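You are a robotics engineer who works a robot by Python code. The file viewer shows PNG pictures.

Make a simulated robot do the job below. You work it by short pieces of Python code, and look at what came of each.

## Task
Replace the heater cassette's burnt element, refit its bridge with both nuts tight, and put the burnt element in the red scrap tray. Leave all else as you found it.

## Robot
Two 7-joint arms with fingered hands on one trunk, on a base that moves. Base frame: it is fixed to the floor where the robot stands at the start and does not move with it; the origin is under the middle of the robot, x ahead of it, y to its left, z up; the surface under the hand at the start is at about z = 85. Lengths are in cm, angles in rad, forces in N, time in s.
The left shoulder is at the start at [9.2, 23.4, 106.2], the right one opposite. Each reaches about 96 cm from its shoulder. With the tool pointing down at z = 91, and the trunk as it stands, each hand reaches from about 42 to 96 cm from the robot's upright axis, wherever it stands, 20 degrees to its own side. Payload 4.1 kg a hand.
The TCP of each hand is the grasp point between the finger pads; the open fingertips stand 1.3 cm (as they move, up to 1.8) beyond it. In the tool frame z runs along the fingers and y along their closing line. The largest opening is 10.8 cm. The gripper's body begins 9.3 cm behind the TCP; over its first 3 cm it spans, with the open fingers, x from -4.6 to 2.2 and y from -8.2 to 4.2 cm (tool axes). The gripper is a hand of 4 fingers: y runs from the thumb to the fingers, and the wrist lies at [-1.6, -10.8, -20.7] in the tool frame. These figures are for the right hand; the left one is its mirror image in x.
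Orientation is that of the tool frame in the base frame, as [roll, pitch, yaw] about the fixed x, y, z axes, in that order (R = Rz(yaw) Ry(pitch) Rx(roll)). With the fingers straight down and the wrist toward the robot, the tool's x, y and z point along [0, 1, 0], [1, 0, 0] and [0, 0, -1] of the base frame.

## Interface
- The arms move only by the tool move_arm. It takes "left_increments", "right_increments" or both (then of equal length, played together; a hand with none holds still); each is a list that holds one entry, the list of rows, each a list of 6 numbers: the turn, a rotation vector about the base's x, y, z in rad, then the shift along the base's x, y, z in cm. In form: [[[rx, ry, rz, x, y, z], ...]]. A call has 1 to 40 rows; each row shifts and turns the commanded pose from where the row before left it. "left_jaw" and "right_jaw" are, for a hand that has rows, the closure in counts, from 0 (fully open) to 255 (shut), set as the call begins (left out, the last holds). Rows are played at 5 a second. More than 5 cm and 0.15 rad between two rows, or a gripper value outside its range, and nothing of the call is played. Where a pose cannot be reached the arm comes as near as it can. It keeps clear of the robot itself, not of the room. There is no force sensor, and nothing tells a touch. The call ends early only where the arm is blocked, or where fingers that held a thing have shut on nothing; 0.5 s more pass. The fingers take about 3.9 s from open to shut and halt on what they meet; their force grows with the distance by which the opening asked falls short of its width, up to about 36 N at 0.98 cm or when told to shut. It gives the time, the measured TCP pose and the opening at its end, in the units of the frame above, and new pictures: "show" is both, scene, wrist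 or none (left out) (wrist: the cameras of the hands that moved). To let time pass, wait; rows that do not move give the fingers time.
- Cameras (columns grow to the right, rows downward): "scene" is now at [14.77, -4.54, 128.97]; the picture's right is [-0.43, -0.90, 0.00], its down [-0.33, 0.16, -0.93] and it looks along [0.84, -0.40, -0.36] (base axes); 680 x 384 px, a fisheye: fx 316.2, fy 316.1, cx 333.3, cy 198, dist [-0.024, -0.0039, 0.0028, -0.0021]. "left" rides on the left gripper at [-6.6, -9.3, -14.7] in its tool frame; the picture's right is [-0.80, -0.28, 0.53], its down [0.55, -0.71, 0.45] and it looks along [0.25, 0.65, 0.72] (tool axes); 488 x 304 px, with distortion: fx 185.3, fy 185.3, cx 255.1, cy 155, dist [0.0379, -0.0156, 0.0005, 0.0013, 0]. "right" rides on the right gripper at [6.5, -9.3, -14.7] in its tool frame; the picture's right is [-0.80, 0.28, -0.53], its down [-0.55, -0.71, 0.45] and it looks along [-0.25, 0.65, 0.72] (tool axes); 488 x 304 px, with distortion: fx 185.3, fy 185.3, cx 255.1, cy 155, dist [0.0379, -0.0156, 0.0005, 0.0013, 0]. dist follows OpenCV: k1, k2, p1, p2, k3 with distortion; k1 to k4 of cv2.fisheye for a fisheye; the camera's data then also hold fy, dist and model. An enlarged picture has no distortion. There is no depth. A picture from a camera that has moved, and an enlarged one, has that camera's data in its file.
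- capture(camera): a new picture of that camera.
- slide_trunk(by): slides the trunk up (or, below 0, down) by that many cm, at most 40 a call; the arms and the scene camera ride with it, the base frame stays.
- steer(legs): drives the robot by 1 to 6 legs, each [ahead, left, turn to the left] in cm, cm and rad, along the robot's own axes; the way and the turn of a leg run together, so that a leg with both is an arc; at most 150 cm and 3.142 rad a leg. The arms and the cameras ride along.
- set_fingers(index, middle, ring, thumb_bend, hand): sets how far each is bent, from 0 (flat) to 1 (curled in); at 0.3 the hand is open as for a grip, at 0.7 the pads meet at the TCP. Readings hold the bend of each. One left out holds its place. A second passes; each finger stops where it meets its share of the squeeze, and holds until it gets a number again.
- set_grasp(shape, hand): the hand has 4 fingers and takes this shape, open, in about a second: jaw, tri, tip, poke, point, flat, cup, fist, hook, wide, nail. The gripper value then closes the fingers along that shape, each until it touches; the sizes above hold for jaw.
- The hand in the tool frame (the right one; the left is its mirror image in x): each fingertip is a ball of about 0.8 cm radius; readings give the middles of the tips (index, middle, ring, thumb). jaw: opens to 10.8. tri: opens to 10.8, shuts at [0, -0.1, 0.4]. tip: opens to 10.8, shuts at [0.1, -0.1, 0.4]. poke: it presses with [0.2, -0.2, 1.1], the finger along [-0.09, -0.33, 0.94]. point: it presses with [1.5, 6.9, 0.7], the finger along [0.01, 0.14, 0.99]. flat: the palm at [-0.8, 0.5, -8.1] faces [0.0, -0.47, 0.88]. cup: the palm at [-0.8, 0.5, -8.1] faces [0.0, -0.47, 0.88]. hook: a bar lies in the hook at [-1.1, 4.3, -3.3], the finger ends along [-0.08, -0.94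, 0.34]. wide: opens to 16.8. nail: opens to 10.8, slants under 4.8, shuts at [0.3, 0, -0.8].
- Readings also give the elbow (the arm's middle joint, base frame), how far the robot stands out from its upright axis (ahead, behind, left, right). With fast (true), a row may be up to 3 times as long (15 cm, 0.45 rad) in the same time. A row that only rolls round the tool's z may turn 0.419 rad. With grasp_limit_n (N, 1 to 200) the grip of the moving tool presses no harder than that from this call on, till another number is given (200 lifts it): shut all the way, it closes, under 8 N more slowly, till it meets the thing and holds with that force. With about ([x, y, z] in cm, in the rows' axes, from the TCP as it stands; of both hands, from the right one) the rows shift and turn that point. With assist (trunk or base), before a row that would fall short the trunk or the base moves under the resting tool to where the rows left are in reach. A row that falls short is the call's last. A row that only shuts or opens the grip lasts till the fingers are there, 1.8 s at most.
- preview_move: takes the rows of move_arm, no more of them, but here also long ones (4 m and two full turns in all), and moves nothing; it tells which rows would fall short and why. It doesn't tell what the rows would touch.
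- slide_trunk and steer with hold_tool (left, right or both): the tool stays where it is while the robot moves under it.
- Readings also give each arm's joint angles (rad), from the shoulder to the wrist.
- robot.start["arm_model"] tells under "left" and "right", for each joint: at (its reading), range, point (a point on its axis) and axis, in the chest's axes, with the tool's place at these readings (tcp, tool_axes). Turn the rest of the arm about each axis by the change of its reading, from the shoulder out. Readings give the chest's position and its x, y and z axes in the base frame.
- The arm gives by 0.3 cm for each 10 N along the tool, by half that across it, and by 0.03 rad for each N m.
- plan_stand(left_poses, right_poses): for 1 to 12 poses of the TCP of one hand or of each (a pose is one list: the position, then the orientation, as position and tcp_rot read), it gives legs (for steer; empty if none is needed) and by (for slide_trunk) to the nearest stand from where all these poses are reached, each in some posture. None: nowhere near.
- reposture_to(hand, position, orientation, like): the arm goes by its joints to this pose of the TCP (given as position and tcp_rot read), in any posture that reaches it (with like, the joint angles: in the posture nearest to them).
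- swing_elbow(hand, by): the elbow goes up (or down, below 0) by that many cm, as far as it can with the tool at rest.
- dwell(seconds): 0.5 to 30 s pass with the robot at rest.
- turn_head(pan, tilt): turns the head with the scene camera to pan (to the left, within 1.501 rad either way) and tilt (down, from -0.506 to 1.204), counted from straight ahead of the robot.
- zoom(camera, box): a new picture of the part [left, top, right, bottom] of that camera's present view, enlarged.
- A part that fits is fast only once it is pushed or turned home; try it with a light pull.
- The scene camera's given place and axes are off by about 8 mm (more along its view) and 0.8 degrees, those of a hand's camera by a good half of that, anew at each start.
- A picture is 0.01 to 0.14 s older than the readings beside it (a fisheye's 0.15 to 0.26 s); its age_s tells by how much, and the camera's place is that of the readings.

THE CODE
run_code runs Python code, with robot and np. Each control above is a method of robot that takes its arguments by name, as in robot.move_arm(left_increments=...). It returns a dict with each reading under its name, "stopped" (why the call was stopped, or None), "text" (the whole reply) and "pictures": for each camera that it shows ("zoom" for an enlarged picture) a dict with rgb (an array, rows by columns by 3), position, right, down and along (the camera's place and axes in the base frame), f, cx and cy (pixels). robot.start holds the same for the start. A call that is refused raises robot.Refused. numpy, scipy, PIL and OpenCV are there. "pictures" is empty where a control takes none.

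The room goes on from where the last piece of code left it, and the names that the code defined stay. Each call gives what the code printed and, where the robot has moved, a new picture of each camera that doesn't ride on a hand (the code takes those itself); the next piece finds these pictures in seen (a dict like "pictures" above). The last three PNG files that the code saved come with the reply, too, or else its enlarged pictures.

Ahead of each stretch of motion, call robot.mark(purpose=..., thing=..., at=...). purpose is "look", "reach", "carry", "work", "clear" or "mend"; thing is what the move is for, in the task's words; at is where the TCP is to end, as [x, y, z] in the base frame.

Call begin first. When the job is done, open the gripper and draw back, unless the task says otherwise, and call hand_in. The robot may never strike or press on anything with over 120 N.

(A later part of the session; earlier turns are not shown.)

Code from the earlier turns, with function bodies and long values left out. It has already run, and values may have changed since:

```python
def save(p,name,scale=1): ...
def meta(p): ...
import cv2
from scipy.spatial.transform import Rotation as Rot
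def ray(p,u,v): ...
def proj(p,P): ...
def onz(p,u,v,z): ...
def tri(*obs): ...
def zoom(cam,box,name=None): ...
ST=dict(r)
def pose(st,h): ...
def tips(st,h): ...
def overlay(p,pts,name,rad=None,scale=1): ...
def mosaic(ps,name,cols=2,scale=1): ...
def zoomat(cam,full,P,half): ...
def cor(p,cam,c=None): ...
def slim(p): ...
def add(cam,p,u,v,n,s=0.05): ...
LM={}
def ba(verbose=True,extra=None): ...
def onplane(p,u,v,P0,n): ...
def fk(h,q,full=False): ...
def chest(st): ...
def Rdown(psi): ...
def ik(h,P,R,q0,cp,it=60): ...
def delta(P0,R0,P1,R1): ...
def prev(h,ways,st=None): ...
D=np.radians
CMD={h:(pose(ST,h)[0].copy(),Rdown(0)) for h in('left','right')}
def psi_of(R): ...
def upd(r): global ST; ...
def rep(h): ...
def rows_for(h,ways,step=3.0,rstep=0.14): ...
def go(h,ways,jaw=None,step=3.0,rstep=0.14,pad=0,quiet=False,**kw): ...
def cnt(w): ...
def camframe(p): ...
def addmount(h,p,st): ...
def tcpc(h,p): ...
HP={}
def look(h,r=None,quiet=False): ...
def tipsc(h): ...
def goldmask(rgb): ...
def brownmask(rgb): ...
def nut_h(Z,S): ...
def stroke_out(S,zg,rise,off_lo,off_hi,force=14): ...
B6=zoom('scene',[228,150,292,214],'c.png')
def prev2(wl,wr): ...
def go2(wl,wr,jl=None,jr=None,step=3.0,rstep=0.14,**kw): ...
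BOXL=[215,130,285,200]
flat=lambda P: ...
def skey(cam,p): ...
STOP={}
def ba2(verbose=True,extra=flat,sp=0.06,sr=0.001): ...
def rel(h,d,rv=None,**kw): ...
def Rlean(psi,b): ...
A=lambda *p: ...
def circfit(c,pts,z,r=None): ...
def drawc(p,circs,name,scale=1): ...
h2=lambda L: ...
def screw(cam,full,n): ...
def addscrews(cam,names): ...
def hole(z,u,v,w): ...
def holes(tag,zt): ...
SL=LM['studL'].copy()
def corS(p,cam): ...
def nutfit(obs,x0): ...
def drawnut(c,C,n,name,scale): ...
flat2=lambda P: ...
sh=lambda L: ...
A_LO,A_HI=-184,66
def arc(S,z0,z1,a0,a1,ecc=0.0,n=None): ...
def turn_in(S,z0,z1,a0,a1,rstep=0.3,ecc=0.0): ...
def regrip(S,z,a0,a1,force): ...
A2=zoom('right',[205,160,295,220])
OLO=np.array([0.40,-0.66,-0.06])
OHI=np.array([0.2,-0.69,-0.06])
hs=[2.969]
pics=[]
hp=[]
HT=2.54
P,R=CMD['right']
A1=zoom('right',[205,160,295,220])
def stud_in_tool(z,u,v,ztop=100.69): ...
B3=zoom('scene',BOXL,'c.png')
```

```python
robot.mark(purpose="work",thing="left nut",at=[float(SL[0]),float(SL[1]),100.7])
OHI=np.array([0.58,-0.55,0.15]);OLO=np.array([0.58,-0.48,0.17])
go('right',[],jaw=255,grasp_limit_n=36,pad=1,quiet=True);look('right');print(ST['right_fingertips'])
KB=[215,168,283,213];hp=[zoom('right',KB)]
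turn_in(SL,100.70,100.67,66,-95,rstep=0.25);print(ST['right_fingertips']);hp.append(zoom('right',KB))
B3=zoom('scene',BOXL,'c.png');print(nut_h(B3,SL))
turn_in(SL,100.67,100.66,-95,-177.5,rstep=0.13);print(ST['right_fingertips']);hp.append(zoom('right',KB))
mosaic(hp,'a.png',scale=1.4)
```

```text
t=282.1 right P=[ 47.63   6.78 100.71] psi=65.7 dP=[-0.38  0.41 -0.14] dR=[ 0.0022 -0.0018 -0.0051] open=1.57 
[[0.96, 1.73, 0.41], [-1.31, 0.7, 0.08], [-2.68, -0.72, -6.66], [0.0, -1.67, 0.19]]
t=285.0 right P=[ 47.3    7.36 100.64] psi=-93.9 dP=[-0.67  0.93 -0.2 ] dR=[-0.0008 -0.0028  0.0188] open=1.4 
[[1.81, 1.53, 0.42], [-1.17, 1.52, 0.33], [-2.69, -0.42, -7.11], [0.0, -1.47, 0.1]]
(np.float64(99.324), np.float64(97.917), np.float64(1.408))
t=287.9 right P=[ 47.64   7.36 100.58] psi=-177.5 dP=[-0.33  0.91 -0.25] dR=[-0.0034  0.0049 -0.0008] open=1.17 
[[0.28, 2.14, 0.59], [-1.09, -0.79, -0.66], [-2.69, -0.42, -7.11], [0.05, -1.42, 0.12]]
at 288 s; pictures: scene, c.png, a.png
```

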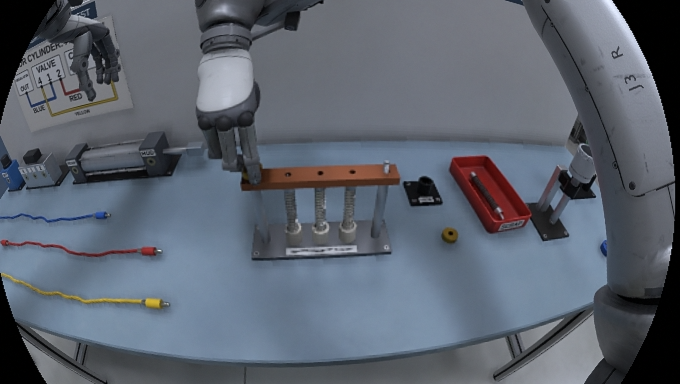

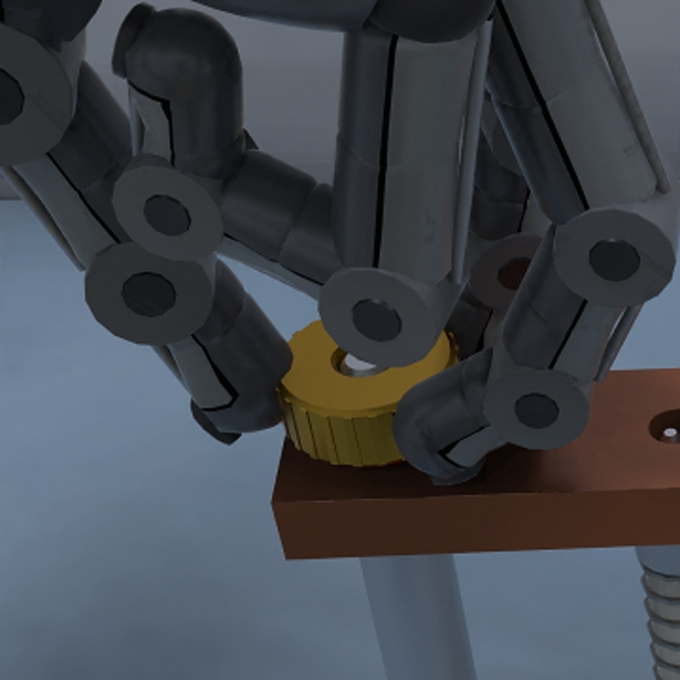

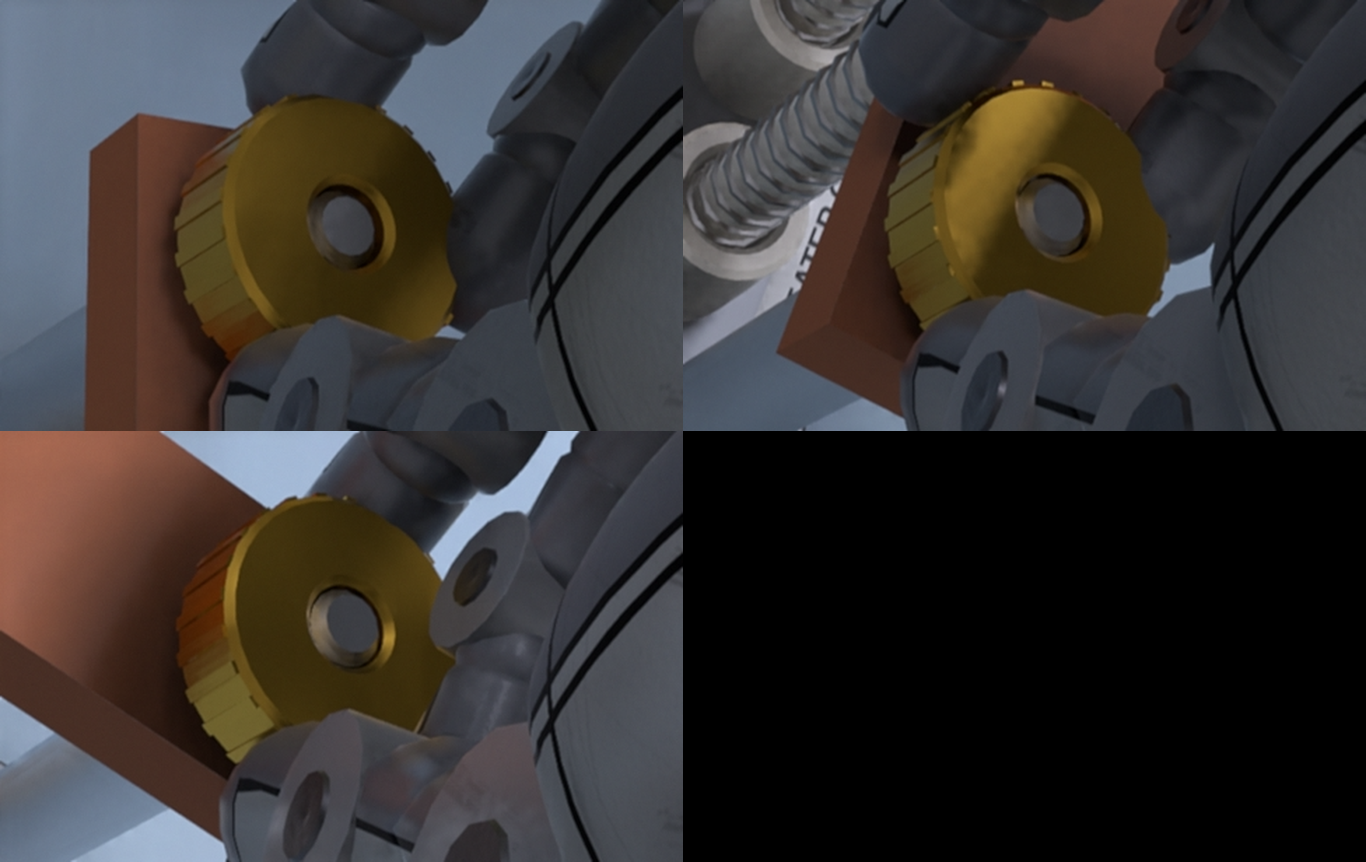

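```python
go('right',[],jaw=cnt(4.0),pad=1,quiet=True);look('right');print(ST['right_fingertips'],ST['robot x, y, heading'],ST['chest position'],ST['chest axes'])
A1=zoom('right',KB);A2=zoom('right',[205,160,295,220]);mosaic([A1,A2],'a.png',scale=1.4)
```

```text
t=289.6 right P=[ 47.21   7.04 100.69] psi=-177.5 dP=[-0.76  0.59 -0.14] dR=[-0.0003  0.0018  0.0005] open=4.46 
[[1.06, 2.87, 0.36], [-1.0, 3.14, 0.32], [-2.64, -0.8, -5.97], [-0.17, -2.94, 0.34]] [-0.25, -0.06, 0.005] [0.49, 0.22, 104.45] [[1.0, -0.0001, -0.0041], [0.0001, 1.0, -0.0021], [0.0041, 0.0021, 1.0]]
at 290 s; pictures: scene, a.png
```

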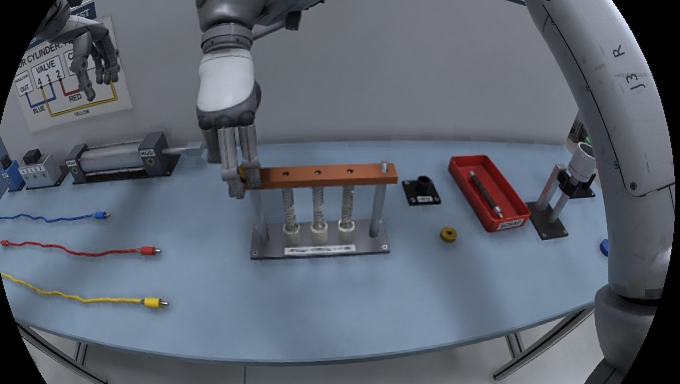

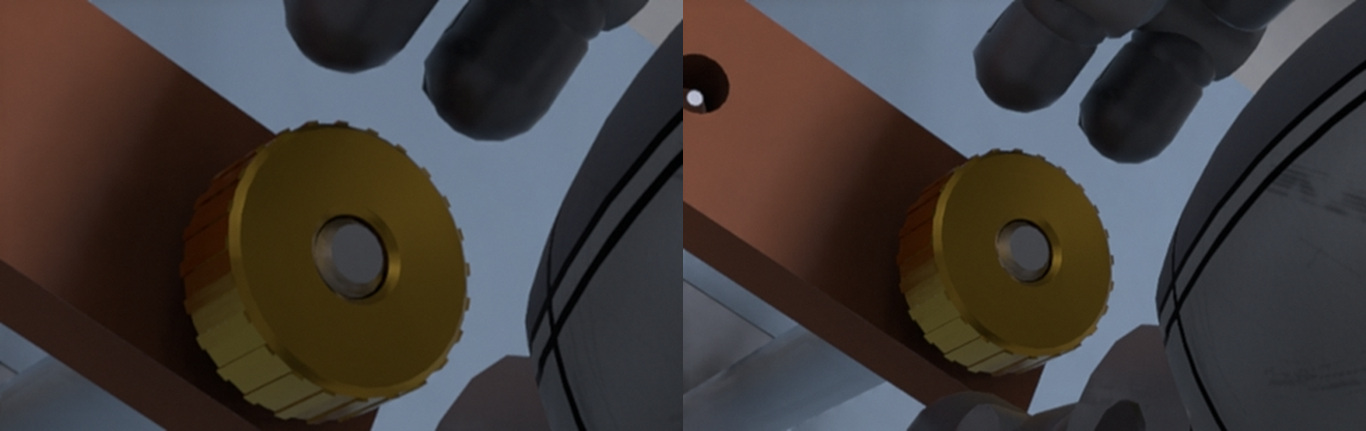

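```python
o=np.array([0.70,-0.58,0.14]);OHI=o.copy();OLO=o.copy()
go('right',arc(SL,100.75,100.69,-177.5,-80),rstep=0.35,quiet=True);look('right')
def centre(S,z,tol=0.14):
    global OHI,OLO
    d=np.array([S[0],S[1],z])-HP['right'][0];P,R=CMD['right']
    if np.linalg.norm(d)>tol:
        d=d*0.8;OHI=OHI+d;OLO=OLO+d;return [(P+d,R)]
    return []
w=centre(SL,100.68)
go('right',w,jaw=cnt(1.4),grasp_limit_n=25,pad=4 if w else 1,quiet=True);look('right');print(ST['right_fingertips'])
NB=[220,142,276,198]
hp=[zoom('right',KB)];sp=[zoom('scene',NB)]
turn_in(SL,100.69,100.68,-80,-102,rstep=0.07);print(ST['right_fingertips'])
hp.append(zoom('right',KB));sp.append(zoom('scene',NB))
mosaic(hp,'a.png',scale=1.4)
def crops(ps,S,name,half=130,scale=2.5):
    out=[]
    for p in ps:
        u,v=np.round(proj(cor(p,'scene'),S-[0,0,0.8])).astype(int);out.append({'rgb':p['rgb'][v-half:v+half,u-half:u+half]})
    mosaic(out,name,cols=2,scale=scale)
crops(sp,SL,'c.png')
```

```text
t=291.4 right P=[ 47.61   6.87 100.63] psi=-80.1 dP=[-0.48  0.52 -0.2 ] dR=[-0.0033  0.0012 -0.0013] open=4.22 
t=292.9 right P=[ 47.21   6.88 100.64] psi=-80.1 dP=[-0.71  0.49 -0.23] dR=[-0.0031 -0.0001 -0.0023] open=2.03 
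[[1.05, 1.67, 0.53], [-1.03, 1.54, 0.32], [-2.65, -0.68, -6.58], [-0.08, -1.71, 0.39]]
t=294.6 right P=[ 47.25   6.88 100.7 ] psi=-102.1 dP=[-0.66  0.49 -0.17] dR=[-0.0029  0.0015 -0.0014] open=1.84 
[[1.03, 1.57, 0.39], [-0.94, 1.52, 0.41], [-2.81, -0.36, -7.15], [-0.12, -1.87, 0.28]]
at 295 s; pictures: scene, a.png, c.png
```

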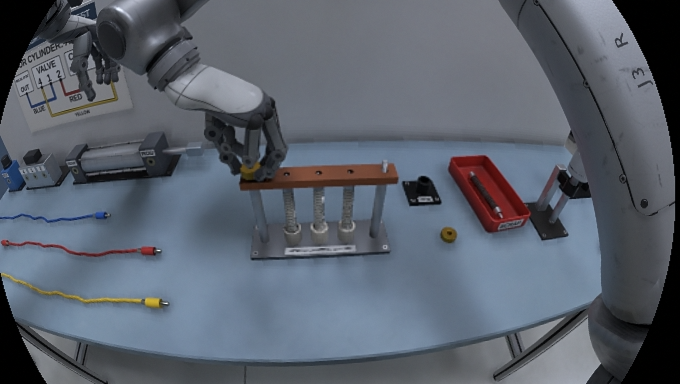

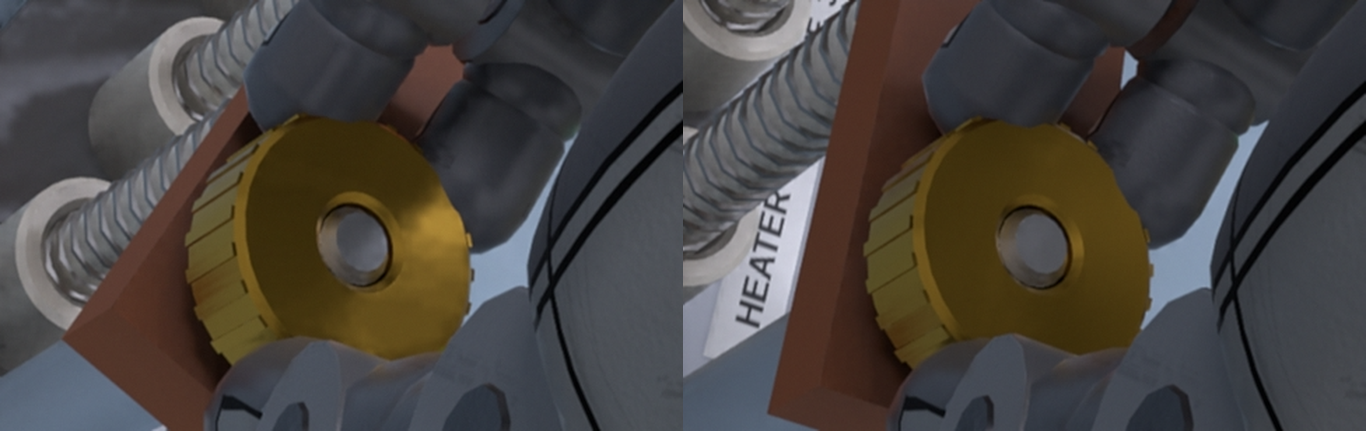

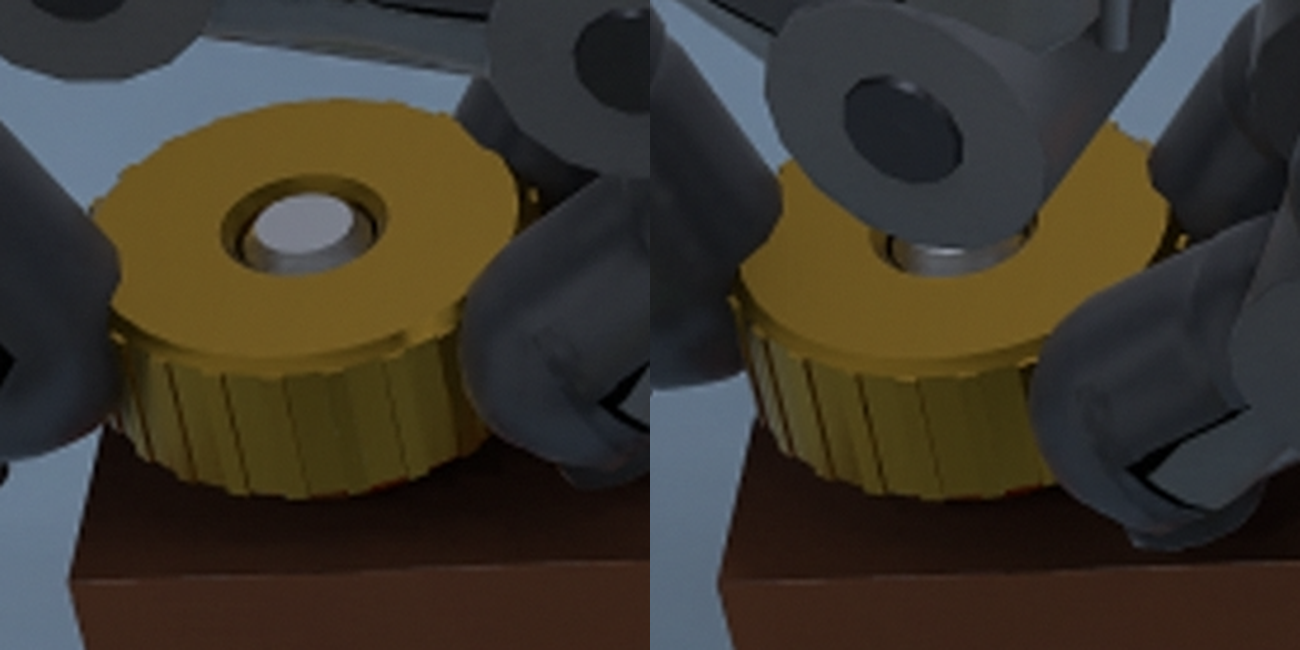

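```python
from scipy.ndimage import map_coordinates, gaussian_filter1d
def phase(z,C,cam='right'):
    c=cor(z,cam);g=cv2.cvtColor(z['rgb'],cv2.COLOR_RGB2GRAY).astype(float)
    v=c['position']-C;a0=np.degrees(np.arctan2(v[1],v[0]));ang=a0+np.arange(-55,25,0.25)
    prof=0
    for dz in (0.35,0.5,0.65,0.8):
        uv=np.array([proj(c,C+[1.42*np.cos(D(a)),1.42*np.sin(D(a)),-dz]) for a in ang]);prof=prof+map_coordinates(g,[uv[:,1],uv[:,0]],order=1)
    hpv=np.minimum(prof-gaussian_filter1d(prof,12),0)
    f=np.sum(-hpv*np.exp(1j*D(ang)*24));return round(np.degrees(np.angle(f))/24%15,1)
for a0,a1 in ((-102,-139),(-139,-176)):
    turn_in(SL,100.68,100.67,a0,a1,rstep=0.1);print(ST['right_fingertips'])
    hp.append(zoom('right',KB))
    lag=Rot.from_matrix(HP['right'][1]@CMD['right'][1].T).as_rotvec()[2]
    if lag>0.005: break
mosaic(hp,'a.png',scale=1.4)
```

```text
t=296.5 right P=[ 47.21   7.03 100.66] psi=-138.9 dP=[-0.71  0.64 -0.19] dR=[-0.0032  0.0014  0.0009] open=1.83 
[[1.14, 1.59, 0.38], [-1.01, 1.38, 0.32], [-2.81, -0.36, -7.15], [-0.15, -1.96, 0.25]]
t=298.4 right P=[ 47.35   7.05 100.68] psi=-176.4 dP=[-0.57  0.65 -0.17] dR=[ 0.0002  0.0038 -0.0062] open=1.84 
[[0.97, 1.62, 0.36], [-0.98, 1.52, 0.44], [-2.81, -0.36, -7.15], [-0.15, -1.96, 0.25]]
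at 298 s; pictures: scene, a.png
```

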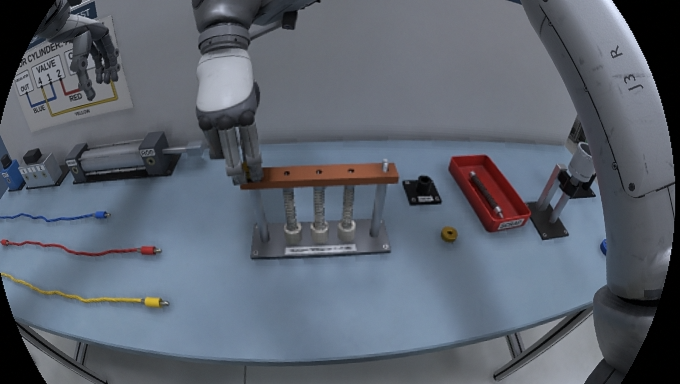

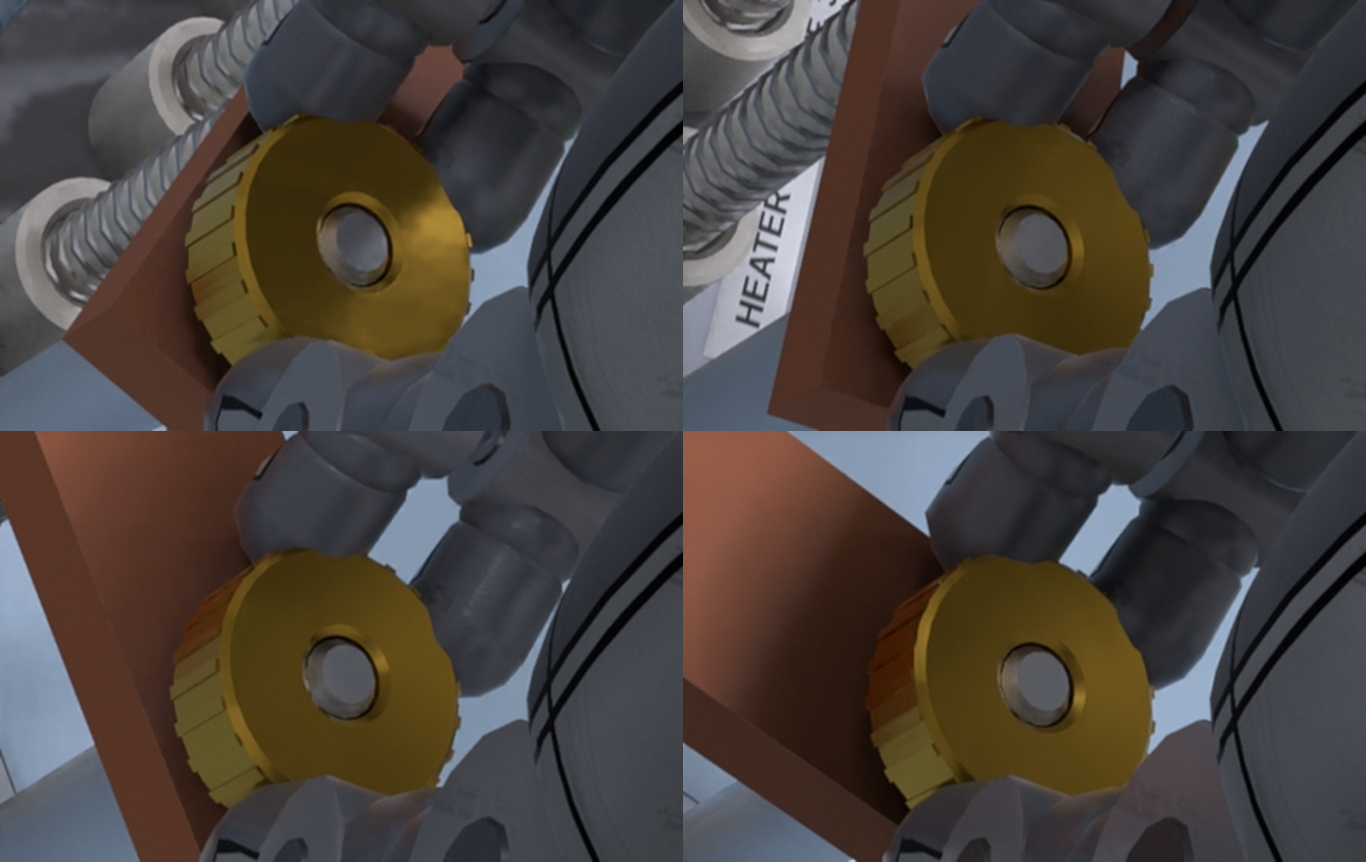

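```python
def studpx(z):
    hsv=cv2.cvtColor(z['rgb'],cv2.COLOR_RGB2HSV).astype(int)
    u,v=proj(cor(z,'right'),CURS);m=((hsv[...,1]<75)&(hsv[...,2]>45)).astype(np.uint8)
    m=cv2.morphologyEx(m,cv2.MORPH_OPEN,np.ones((5,5),np.uint8));n,lab=cv2.connectedComponents(m)
    k=lab[int(v),int(u)];yy,xx=np.nonzero(lab==k);return xx.mean(),yy.mean(),len(xx)
CURS=SL
def unwrap(z,C,rr=1.42):
    c=cor(z,'right');g=cv2.cvtColor(z['rgb'],cv2.COLOR_RGB2GRAY).astype(float)
    v=c['position']-C;a0=np.degrees(np.arctan2(v[1],v[0]));ang=a0+np.arange(-70,50,0.25)
    rows=[]
    for dz in np.linspace(0,1.1,40):
        uv=np.array([proj(c,C+[rr*np.cos(D(a)),rr*np.sin(D(a)),-dz]) for a in ang]);rows.append(map_coordinates(g,[uv[:,1],uv[:,0]],order=1))
    im=np.array(rows);im=np.clip(im/im.max()*255,0,255).astype(np.uint8);return {'rgb':np.dstack([im]*3)}
uw=[]
for z,(u,v) in zip(hp,[(362,245),(356,245),(346,245),(359,253)]):
    C=onz(cor(z,'right'),u/1.4,v/1.4,100.69)-[0,0,0.05];ps=psi_of(tcpc('right',z)[1]);ph=phase(z,C)
    print(np.round(studpx(z),1),(u/1.4,v/1.4),'psi',round(ps,1),'world phase',ph,'hand phase',round((ph-ps)%15,1));uw.append(unwrap(z,C))
mosaic(uw,'a.png',cols=1,scale=2)
```

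```text
[ 253.   175.8 1865. ] (258.5714285714286, 175.0) psi -80.1 world phase 12.9 hand phase 3.0
[ 250.6  178.  1810. ] (254.2857142857143, 175.0) psi -102.1 world phase 11.6 hand phase 8.7
[ 242.8  177.4 2047. ] (247.14285714285717, 175.0) psi -138.9 world phase 10.3 hand phase 14.2
[ 252.8  182.5 1882. ] (256.42857142857144, 180.71428571428572) psi -176.4 world phase 1.3 hand phase 12.7
at 298 s; pictures: a.png
```

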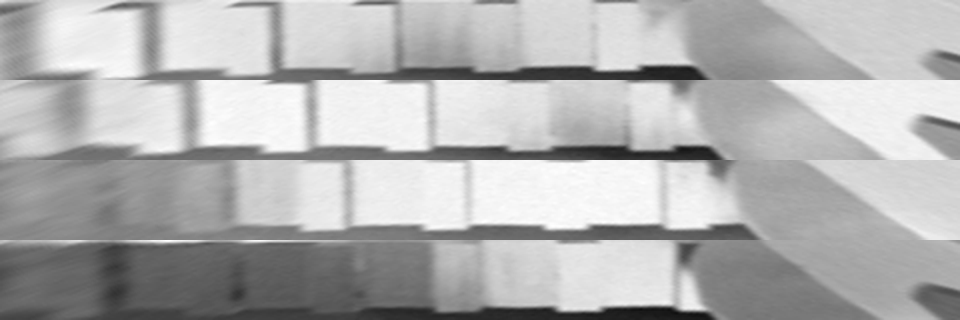

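```python
def ph_now():
    z=zoom('right',KB);u,v,n=studpx(z);C=onz(cor(z,'right'),u+4,v-2,100.69)-[0,0,0.05]
    ps=psi_of(tcpc('right',z)[1]);ph=phase(z,C);print('   psi',round(ps,1),'world phase',ph,'hand phase',round((ph-ps)%15,1),n,ST['right_fingertips'])
    return z,unwrap(z,C)
res=[ph_now()]
for a0,a1 in ((-176,-181),(-181,-186),(-186,-191)):
    turn_in(SL,100.67,100.67,a0,a1,rstep=0.1);res.append(ph_now())
mosaic([x[1] for x in res],'a.png',cols=1,scale=2);mosaic([x[0] for x in res],'b.png',scale=1.2)
```

```text
psi -176.4 world phase 1.2 hand phase 12.6 1873 [[0.97, 1.62, 0.36], [-0.98, 1.52, 0.44], [-2.81, -0.36, -7.15], [-0.15, -1.96, 0.25]]
t=299.1 right P=[ 47.37   6.99 100.76] psi=179.2 dP=[-0.55  0.6  -0.09] dR=[-0.0036 -0.0005  0.0026] open=1.88 
   psi 179.2 world phase 12.6 hand phase 13.4 1899 [[0.96, 1.5, 0.35], [-0.81, 1.63, 0.44], [-2.81, -0.36, -7.15], [-0.15, -1.96, 0.25]]
t=299.8 right P=[ 47.23   6.95 100.76] psi=174.0 dP=[-0.69  0.55 -0.09] dR=[0.0008 0.0004 0.0001] open=1.9 
   psi 174.0 world phase 3.2 hand phase 9.2 1905 [[0.79, 1.48, 0.36], [-0.81, 1.63, 0.44], [-2.81, -0.36, -7.15], [-0.15, -1.96, 0.25]]
t=300.5 right P=[ 47.27   6.8  100.63] psi=169.5 dP=[-0.64  0.4  -0.22] dR=[-0.0031  0.0036  0.0079] open=1.87 
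   psi 169.5 world phase 2.1 hand phase 12.6 1842 [[0.98, 1.54, 0.48], [-0.96, 1.58, 0.37], [-2.81, -0.36, -7.15], [-0.15, -1.96, 0.25]]
at 300 s; pictures: scene, a.png, b.png
```

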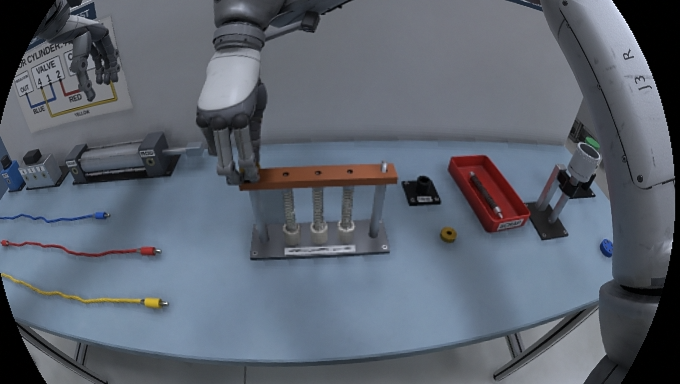

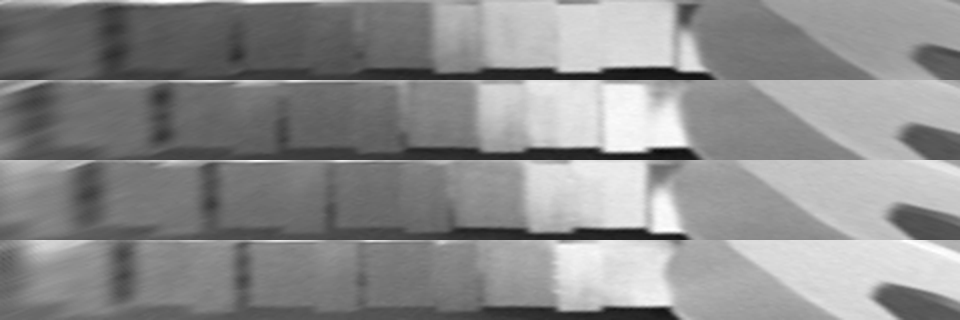

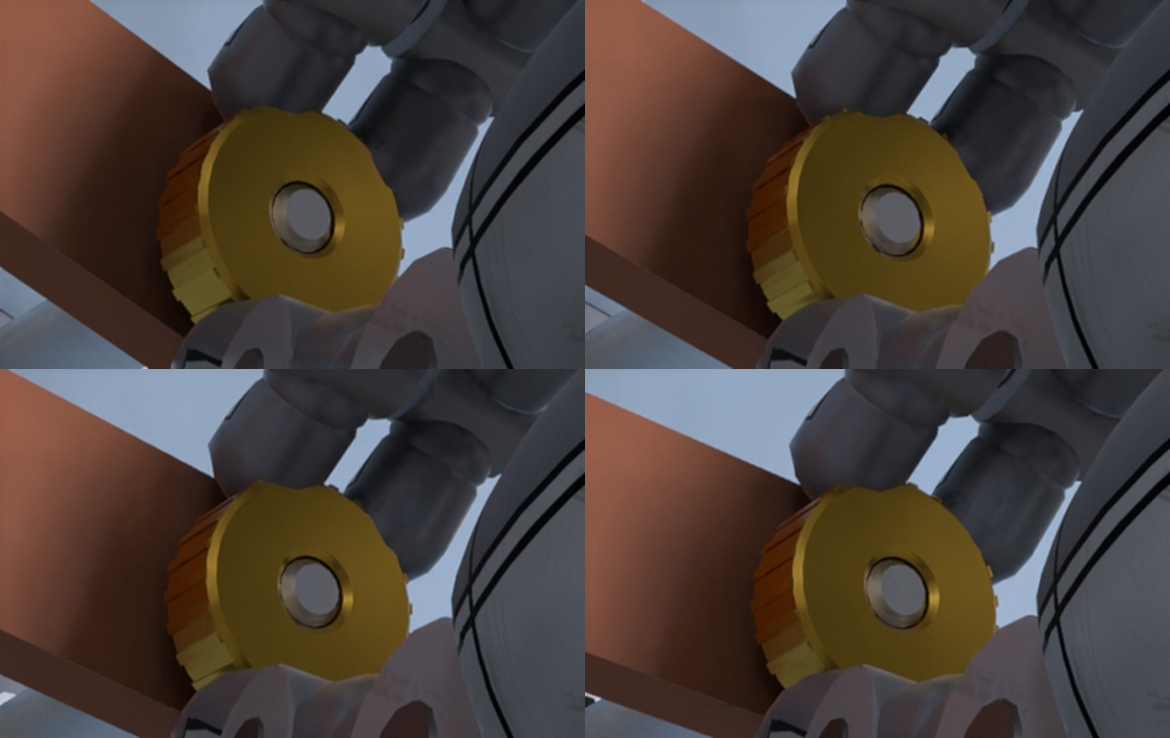

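```python
rows,_=rows_for('right',arc(SL,100.67,100.67,-191,-203));x=robot.preview_move(right_increments=[rows]);print(x['text'][:60],ST['right_joint angles'])
if 'every row' in x['text']:
    go('right',[],jaw=cnt(0.8),grasp_limit_n=36,pad=1,quiet=True);look('right');res=[ph_now()]
    for a0,a1 in ((-191,-197),(-197,-203)):
        turn_in(SL,100.67,100.67,a0,a1,rstep=0.06);res.append(ph_now())
    mosaic([x[1] for x in res],'a.png',cols=1,scale=2);mosaic([x[0] for x in res],'b.png',scale=1.2)
```

```text
every row is in reach
right fingertips at the last pose, as  [2.26, 0.482, -2.169, 1.401, -0.061, 1.492, 0.876]
t=301.2 right P=[ 47.4    6.8  100.66] psi=169.4 dP=[-0.51  0.41 -0.19] dR=[-0.0017  0.0032  0.0074] open=1.55 
   psi 169.4 world phase 14.9 hand phase 10.5 1924 [[0.67, 1.59, 0.33], [-1.58, 1.12, 0.22], [-2.81, -0.36, -7.15], [-0.05, -1.74, 0.26]]
t=302.1 right P=[ 47.35   7.29 100.67] psi=162.7 dP=[-0.57  0.9  -0.18] dR=[ 0.0033  0.0052 -0.0046] open=1.42 
   psi 162.7 world phase 1.3 hand phase 3.6 1973 [[0.9, 1.62, 0.36], [-0.98, 1.27, 0.37], [-2.81, -0.36, -7.15], [-0.11, -1.85, 0.36]]
t=303.0 right P=[ 47.43   7.32 100.71] psi=157.1 dP=[-0.49  0.93 -0.14] dR=[-0.0002  0.0035  0.0011] open=1.51 
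   psi 157.1 world phase 14.0 hand phase 6.9 1944 [[0.99, 1.69, 0.41], [-0.87, 1.32, 0.3], [-2.81, -0.36, -7.15], [-0.11, -1.85, 0.36]]
at 303 s; pictures: scene, a.png, b.png
```

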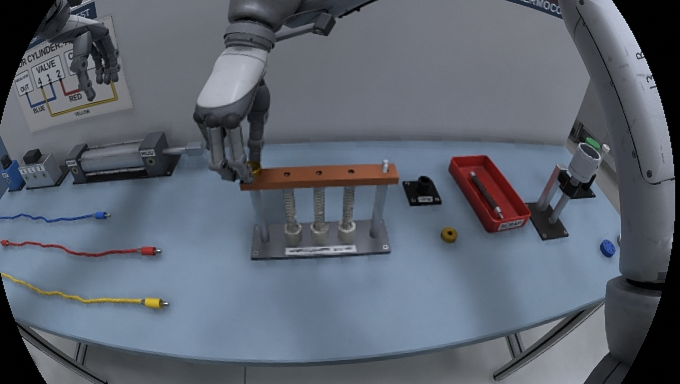

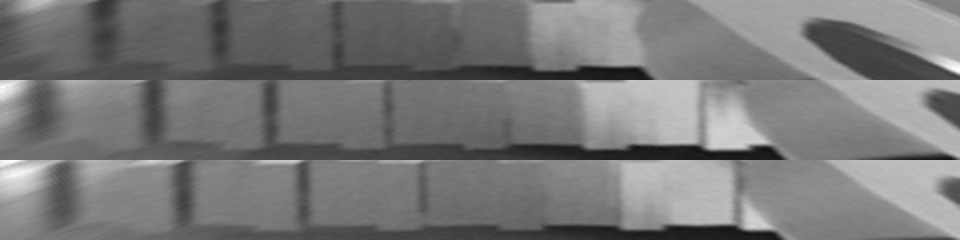

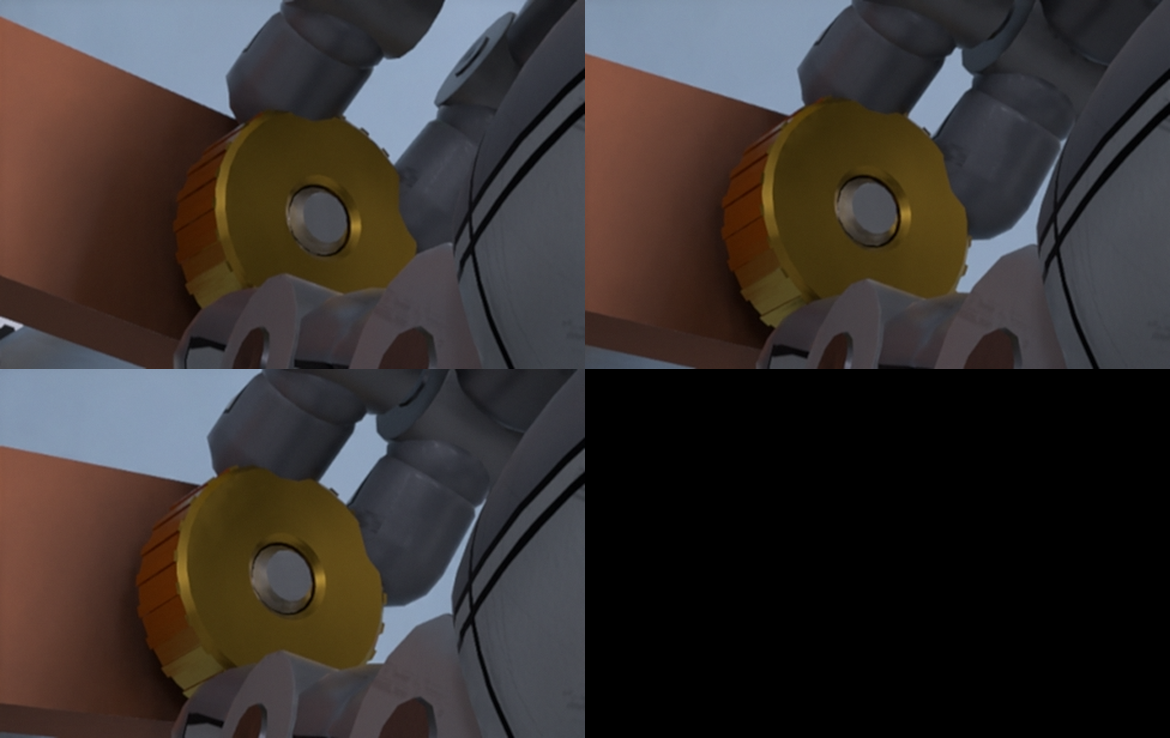

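```python
robot.mark(purpose="clear",thing="left nut",at=[47,3,106])
go('right',[],jaw=cnt(4.3),pad=1,quiet=True);look('right');print(ST['right_fingertips'])
oR=CMD['right'][0]-HP['right'][0];P,R=CMD['right']
S3=robot.capture(camera='scene')['pictures']['scene']
B7=zoom('scene',[415,205,479,269]);g=goldmask(B7['rgb']);yy,xx=np.nonzero(g);print('right nut about',onz(cor(B7,'scene'),xx.mean(),yy.mean(),85.9))
robot.mark(purpose="reach",thing="right nut",at=[45.65,-23.6,86.45])
ways=[(P+[0,0,2.5],R,1.3),(A(47,4,106),Rdown(D(-160))),(A(46,-10,106),Rdown(D(-70))),(A(45.7,-21,104),Rdown(D(-15))),(A(45.7,-23.6,97),Rdown(D(5)))]
rows,_=rows_for('right',ways,3.0,0.148);x=robot.preview_move(right_increments=[rows]);print(len(rows),x['text'][:200])
if 'every row' in x['text']:
    go('right',ways,rstep=0.148,quiet=True);R7=look('right');save(R7,'b.png',2)
    B8=zoom('scene',[228,150,292,214]);print(nut_h(B8,SL),nut_h(B6,SL));crops([B6,B8],SL,'c.png')
```

```text
t=304.4 right P=[ 47.22   6.98 100.68] psi=156.8 dP=[-0.69  0.58 -0.17] dR=[-0.0053  0.0038 -0.0039] open=4.36 
[[1.06, 2.92, 0.45], [-0.91, 3.05, 0.38], [-2.78, -0.76, -6.04], [-0.24, -3.01, 0.33]]
right nut about [ 45.66475917 -23.53990984  85.9       ]
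29 every row is in reach
right fingertips at the last pose, as now bent (base frame): [[48.6, -22.5, 96.5], [48.9, -24.4, 96.6], [45.2, -26.5, 103.1], [42.8, -24.2, 96.7]]
t=310.8 right P=[ 45.93 -23.48  97.17] psi=4.8 dP=[-0.46  0.7   0.  ] dR=[ 0.0008  0.0034 -0.0039] open=4.4 
(np.float64(100.617), np.float64(97.917), np.float64(2.701)) (np.float64(100.636), np.float64(98.016), np.float64(2.62))
at 311 s; pictures: scene, b.png, c.png
```

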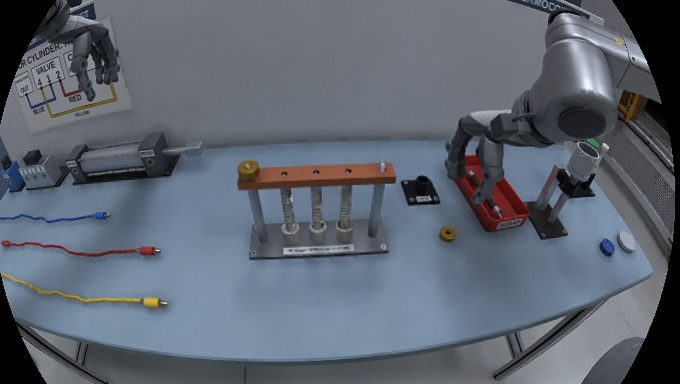

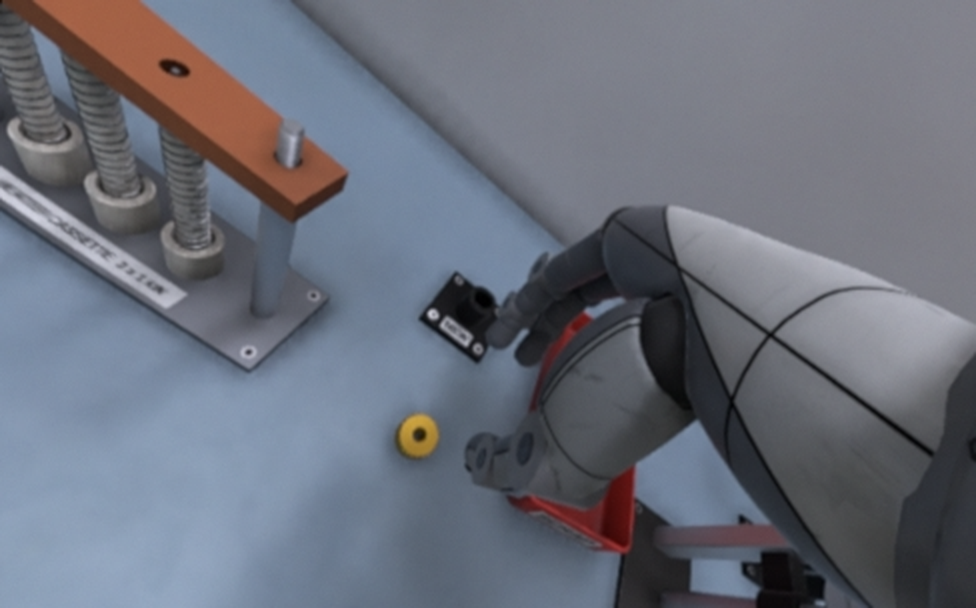

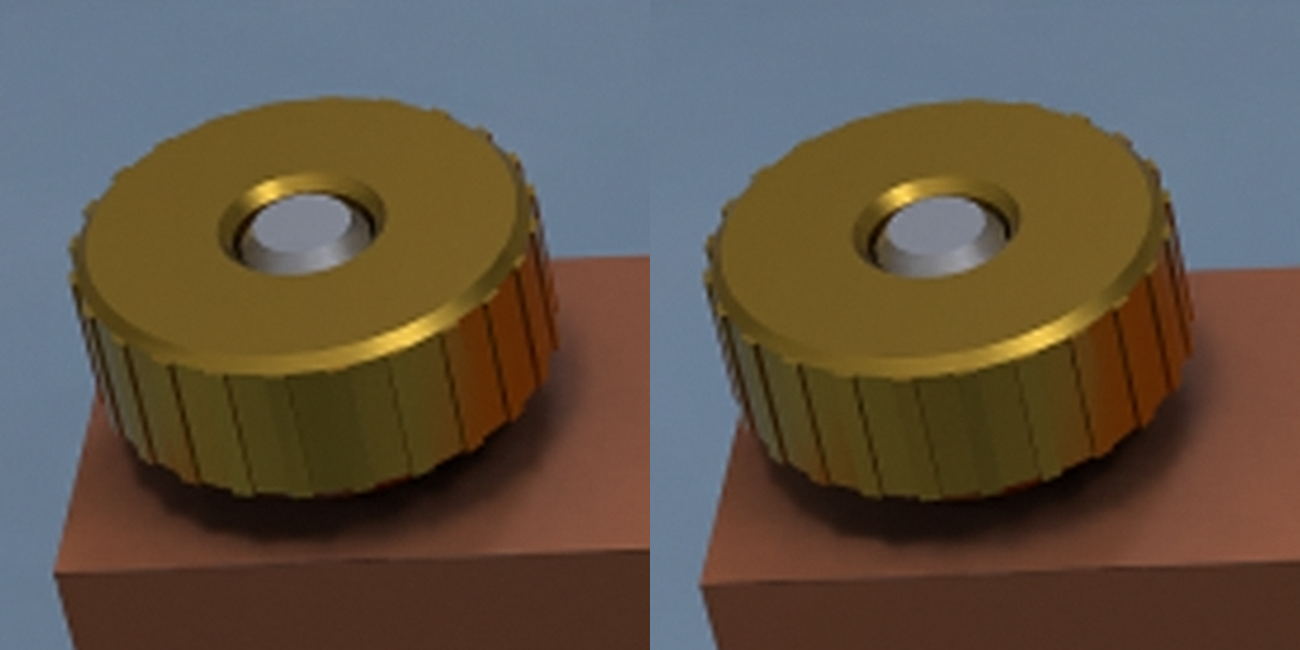

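```python
A5=zoom('right',[170,192,250,242])
oR=np.array([0.52,-0.66,0.05])
go('right',[(A(45.68,-23.6,88.7),Rdown(D(5)),2.1)],quiet=True);R7=look('right')
A6=zoom('right',[200,165,295,235]);overlay(cor(A6,'right'),[[45.68,-23.6,86.42]],'a.png',None,2)
B4=zoom('scene',[400,185,490,275],'c.png')
```

```text
t=312.2 right P=[ 45.7  -23.78  88.54] psi=4.7 dP=[-0.5   0.48 -0.21] dR=[ 0.0037  0.0041 -0.0058] open=4.4
at 312 s; pictures: scene, a.png, c.png
```

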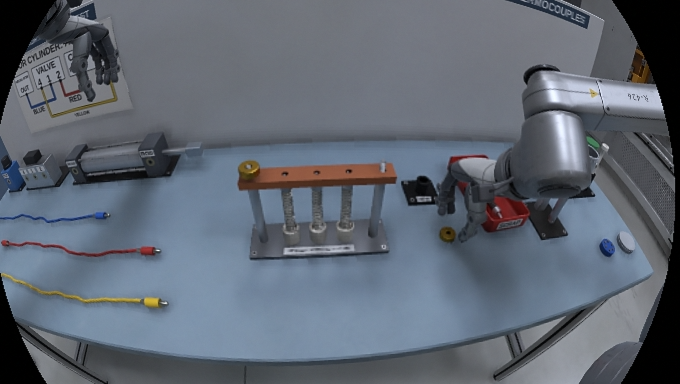

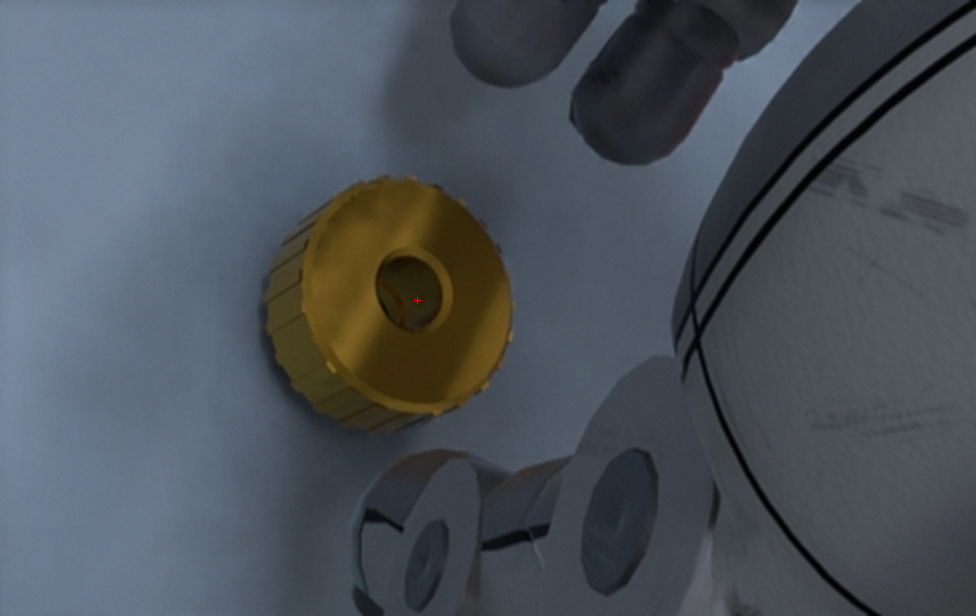

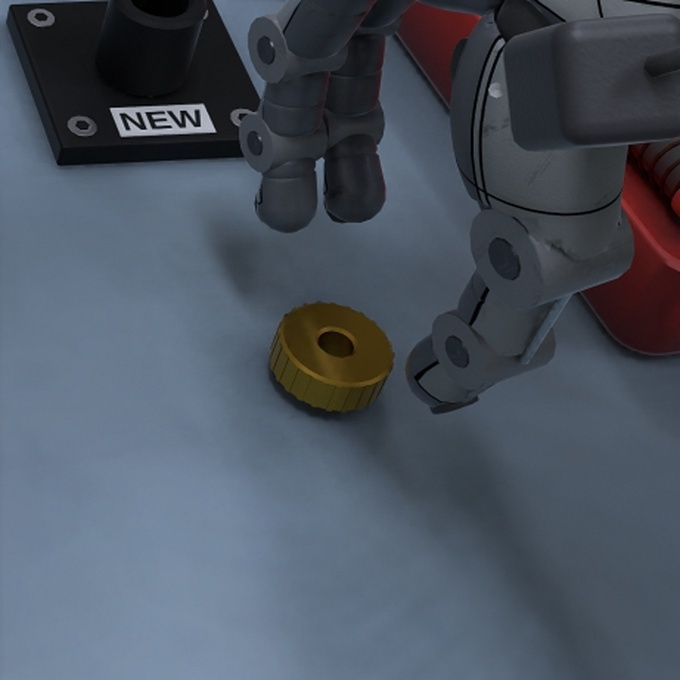

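```python
N2=onz(cor(A6,'right'),207,145,86.42);P,R,_=HP['right'];d=N2-P;d[2]=86.46-P[2];print(N2,d)
rel('right',d,step=0.72)
A1=zoom('right',[205,160,295,220])
go('right',[],jaw=cnt(1.4),grasp_limit_n=14,pad=1,quiet=True);look('right');print(ST['right_fingertips'])
A2=zoom('right',[205,160,295,220]);mosaic([A1,A2],'a.png',scale=1.4)
```

```text
[ 45.76121928 -23.51063024  86.42      ] [ 0.06026375  0.26532908 -2.07847012]
t=313.0 right P=[ 45.67 -23.53  86.31] psi=4.7 dP=[-0.59  0.47 -0.36] dR=[ 0.003   0.0022 -0.006 ] open=4.4 
t=314.5 right P=[ 45.65 -23.49  86.3 ] psi=4.7 dP=[-0.61  0.5  -0.37] dR=[ 0.0027  0.0015 -0.0058] open=2.13 
[[0.98, 1.66, 0.4], [-0.94, 1.77, 0.4], [-2.68, -0.73, -6.6], [-0.11, -1.97, 0.27]]
at 315 s; pictures: scene, a.png
```

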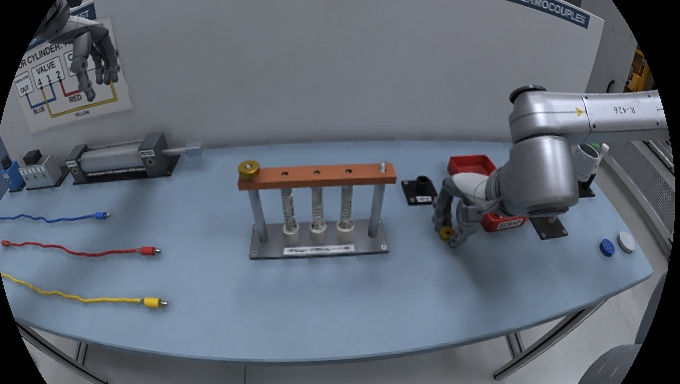

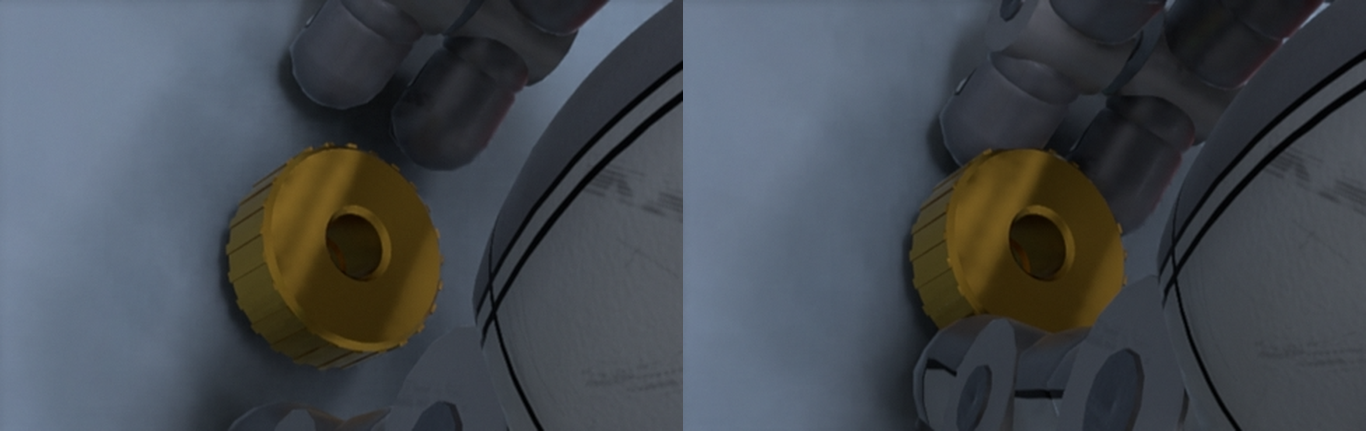

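```python
SR=LM['studR'].copy();CURS=SR
robot.mark(purpose="carry",thing="right nut",at=[float(SR[0]),float(SR[1]),101.1])
oR=np.array([0.55,-0.6,0.18]);P,R=CMD['right']
ways=[(P+[0,0,2],R,1.0),(A(45.8,-23,98),Rdown(D(12))),(A(46.3,-19,103.8),Rdown(D(27))),(A(SR[0],SR[1]-0.6,104),Rdown(D(47))),(A(SR[0],SR[1],102.55),Rdown(D(50)),0.5)]
rows,_=rows_for('right',ways,3.0,0.145);x=robot.preview_move(right_increments=[rows]);print(len(rows),x['text'][:200])
if 'every row' in x['text']:
    go('right',ways,rstep=0.145,quiet=True);R7=look('right');print(ST['right_fingertips'],ST['right_position'])
    A5=zoom('right',[205,165,290,220]);B4=zoom('scene',[356,127,412,183])
    addscrews('right',['cFL','cFR','nFL']);addscrews('scene',['cFL','cFR','nFR']);ba2(False,flat2);print(STOP[skey('right',A5)])
    cs=corS(B4,'scene');ch=corS(A5,'right');T=np.array([*LM['studR'][:2],HP['right'][0][2]+STOP[skey('right',A5)][2]+0.08])
    drawnut(cs,T,np.array([0,0,1.]),'c.png',1.5);drawnut(ch,T,np.array([0,0,1.]),'a.png',2)
```

```text
16 every row is in reach
right fingertips at the last pose, as now bent (base frame): [[47.4, -9.0, 102.2], [48.9, -10.1, 102.2], [48.7, -13.1, 109.2], [46.0, -12.4, 102.3]]
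t=318.2 right P=[ 47.15 -10.85 102.65] psi=49.6 dP=[-0.58  0.44 -0.08] dR=[-0.0028  0.0042 -0.0066] open=1.97 
[[0.91, 1.51, 0.5], [-0.94, 1.77, 0.4], [-2.74, -0.38, -7.12], [-0.11, -1.97, 0.27]] [47.11, -10.93, 102.56]
right cFL True [ 1.7 -1.4]
right cFR True [ 1.4 -2. ]
right nFL True [ 0.6 -1.4]
scene cFL True [ 1.  -0.2]
scene cFR True [1.6 0.6]
scene nFR True [2.3 0.1]
[-0.01900985 -0.01847616 -0.01428542 -0.00033505  0.00015664  0.00026132]
at 318 s; pictures: scene, c.png, a.png
```

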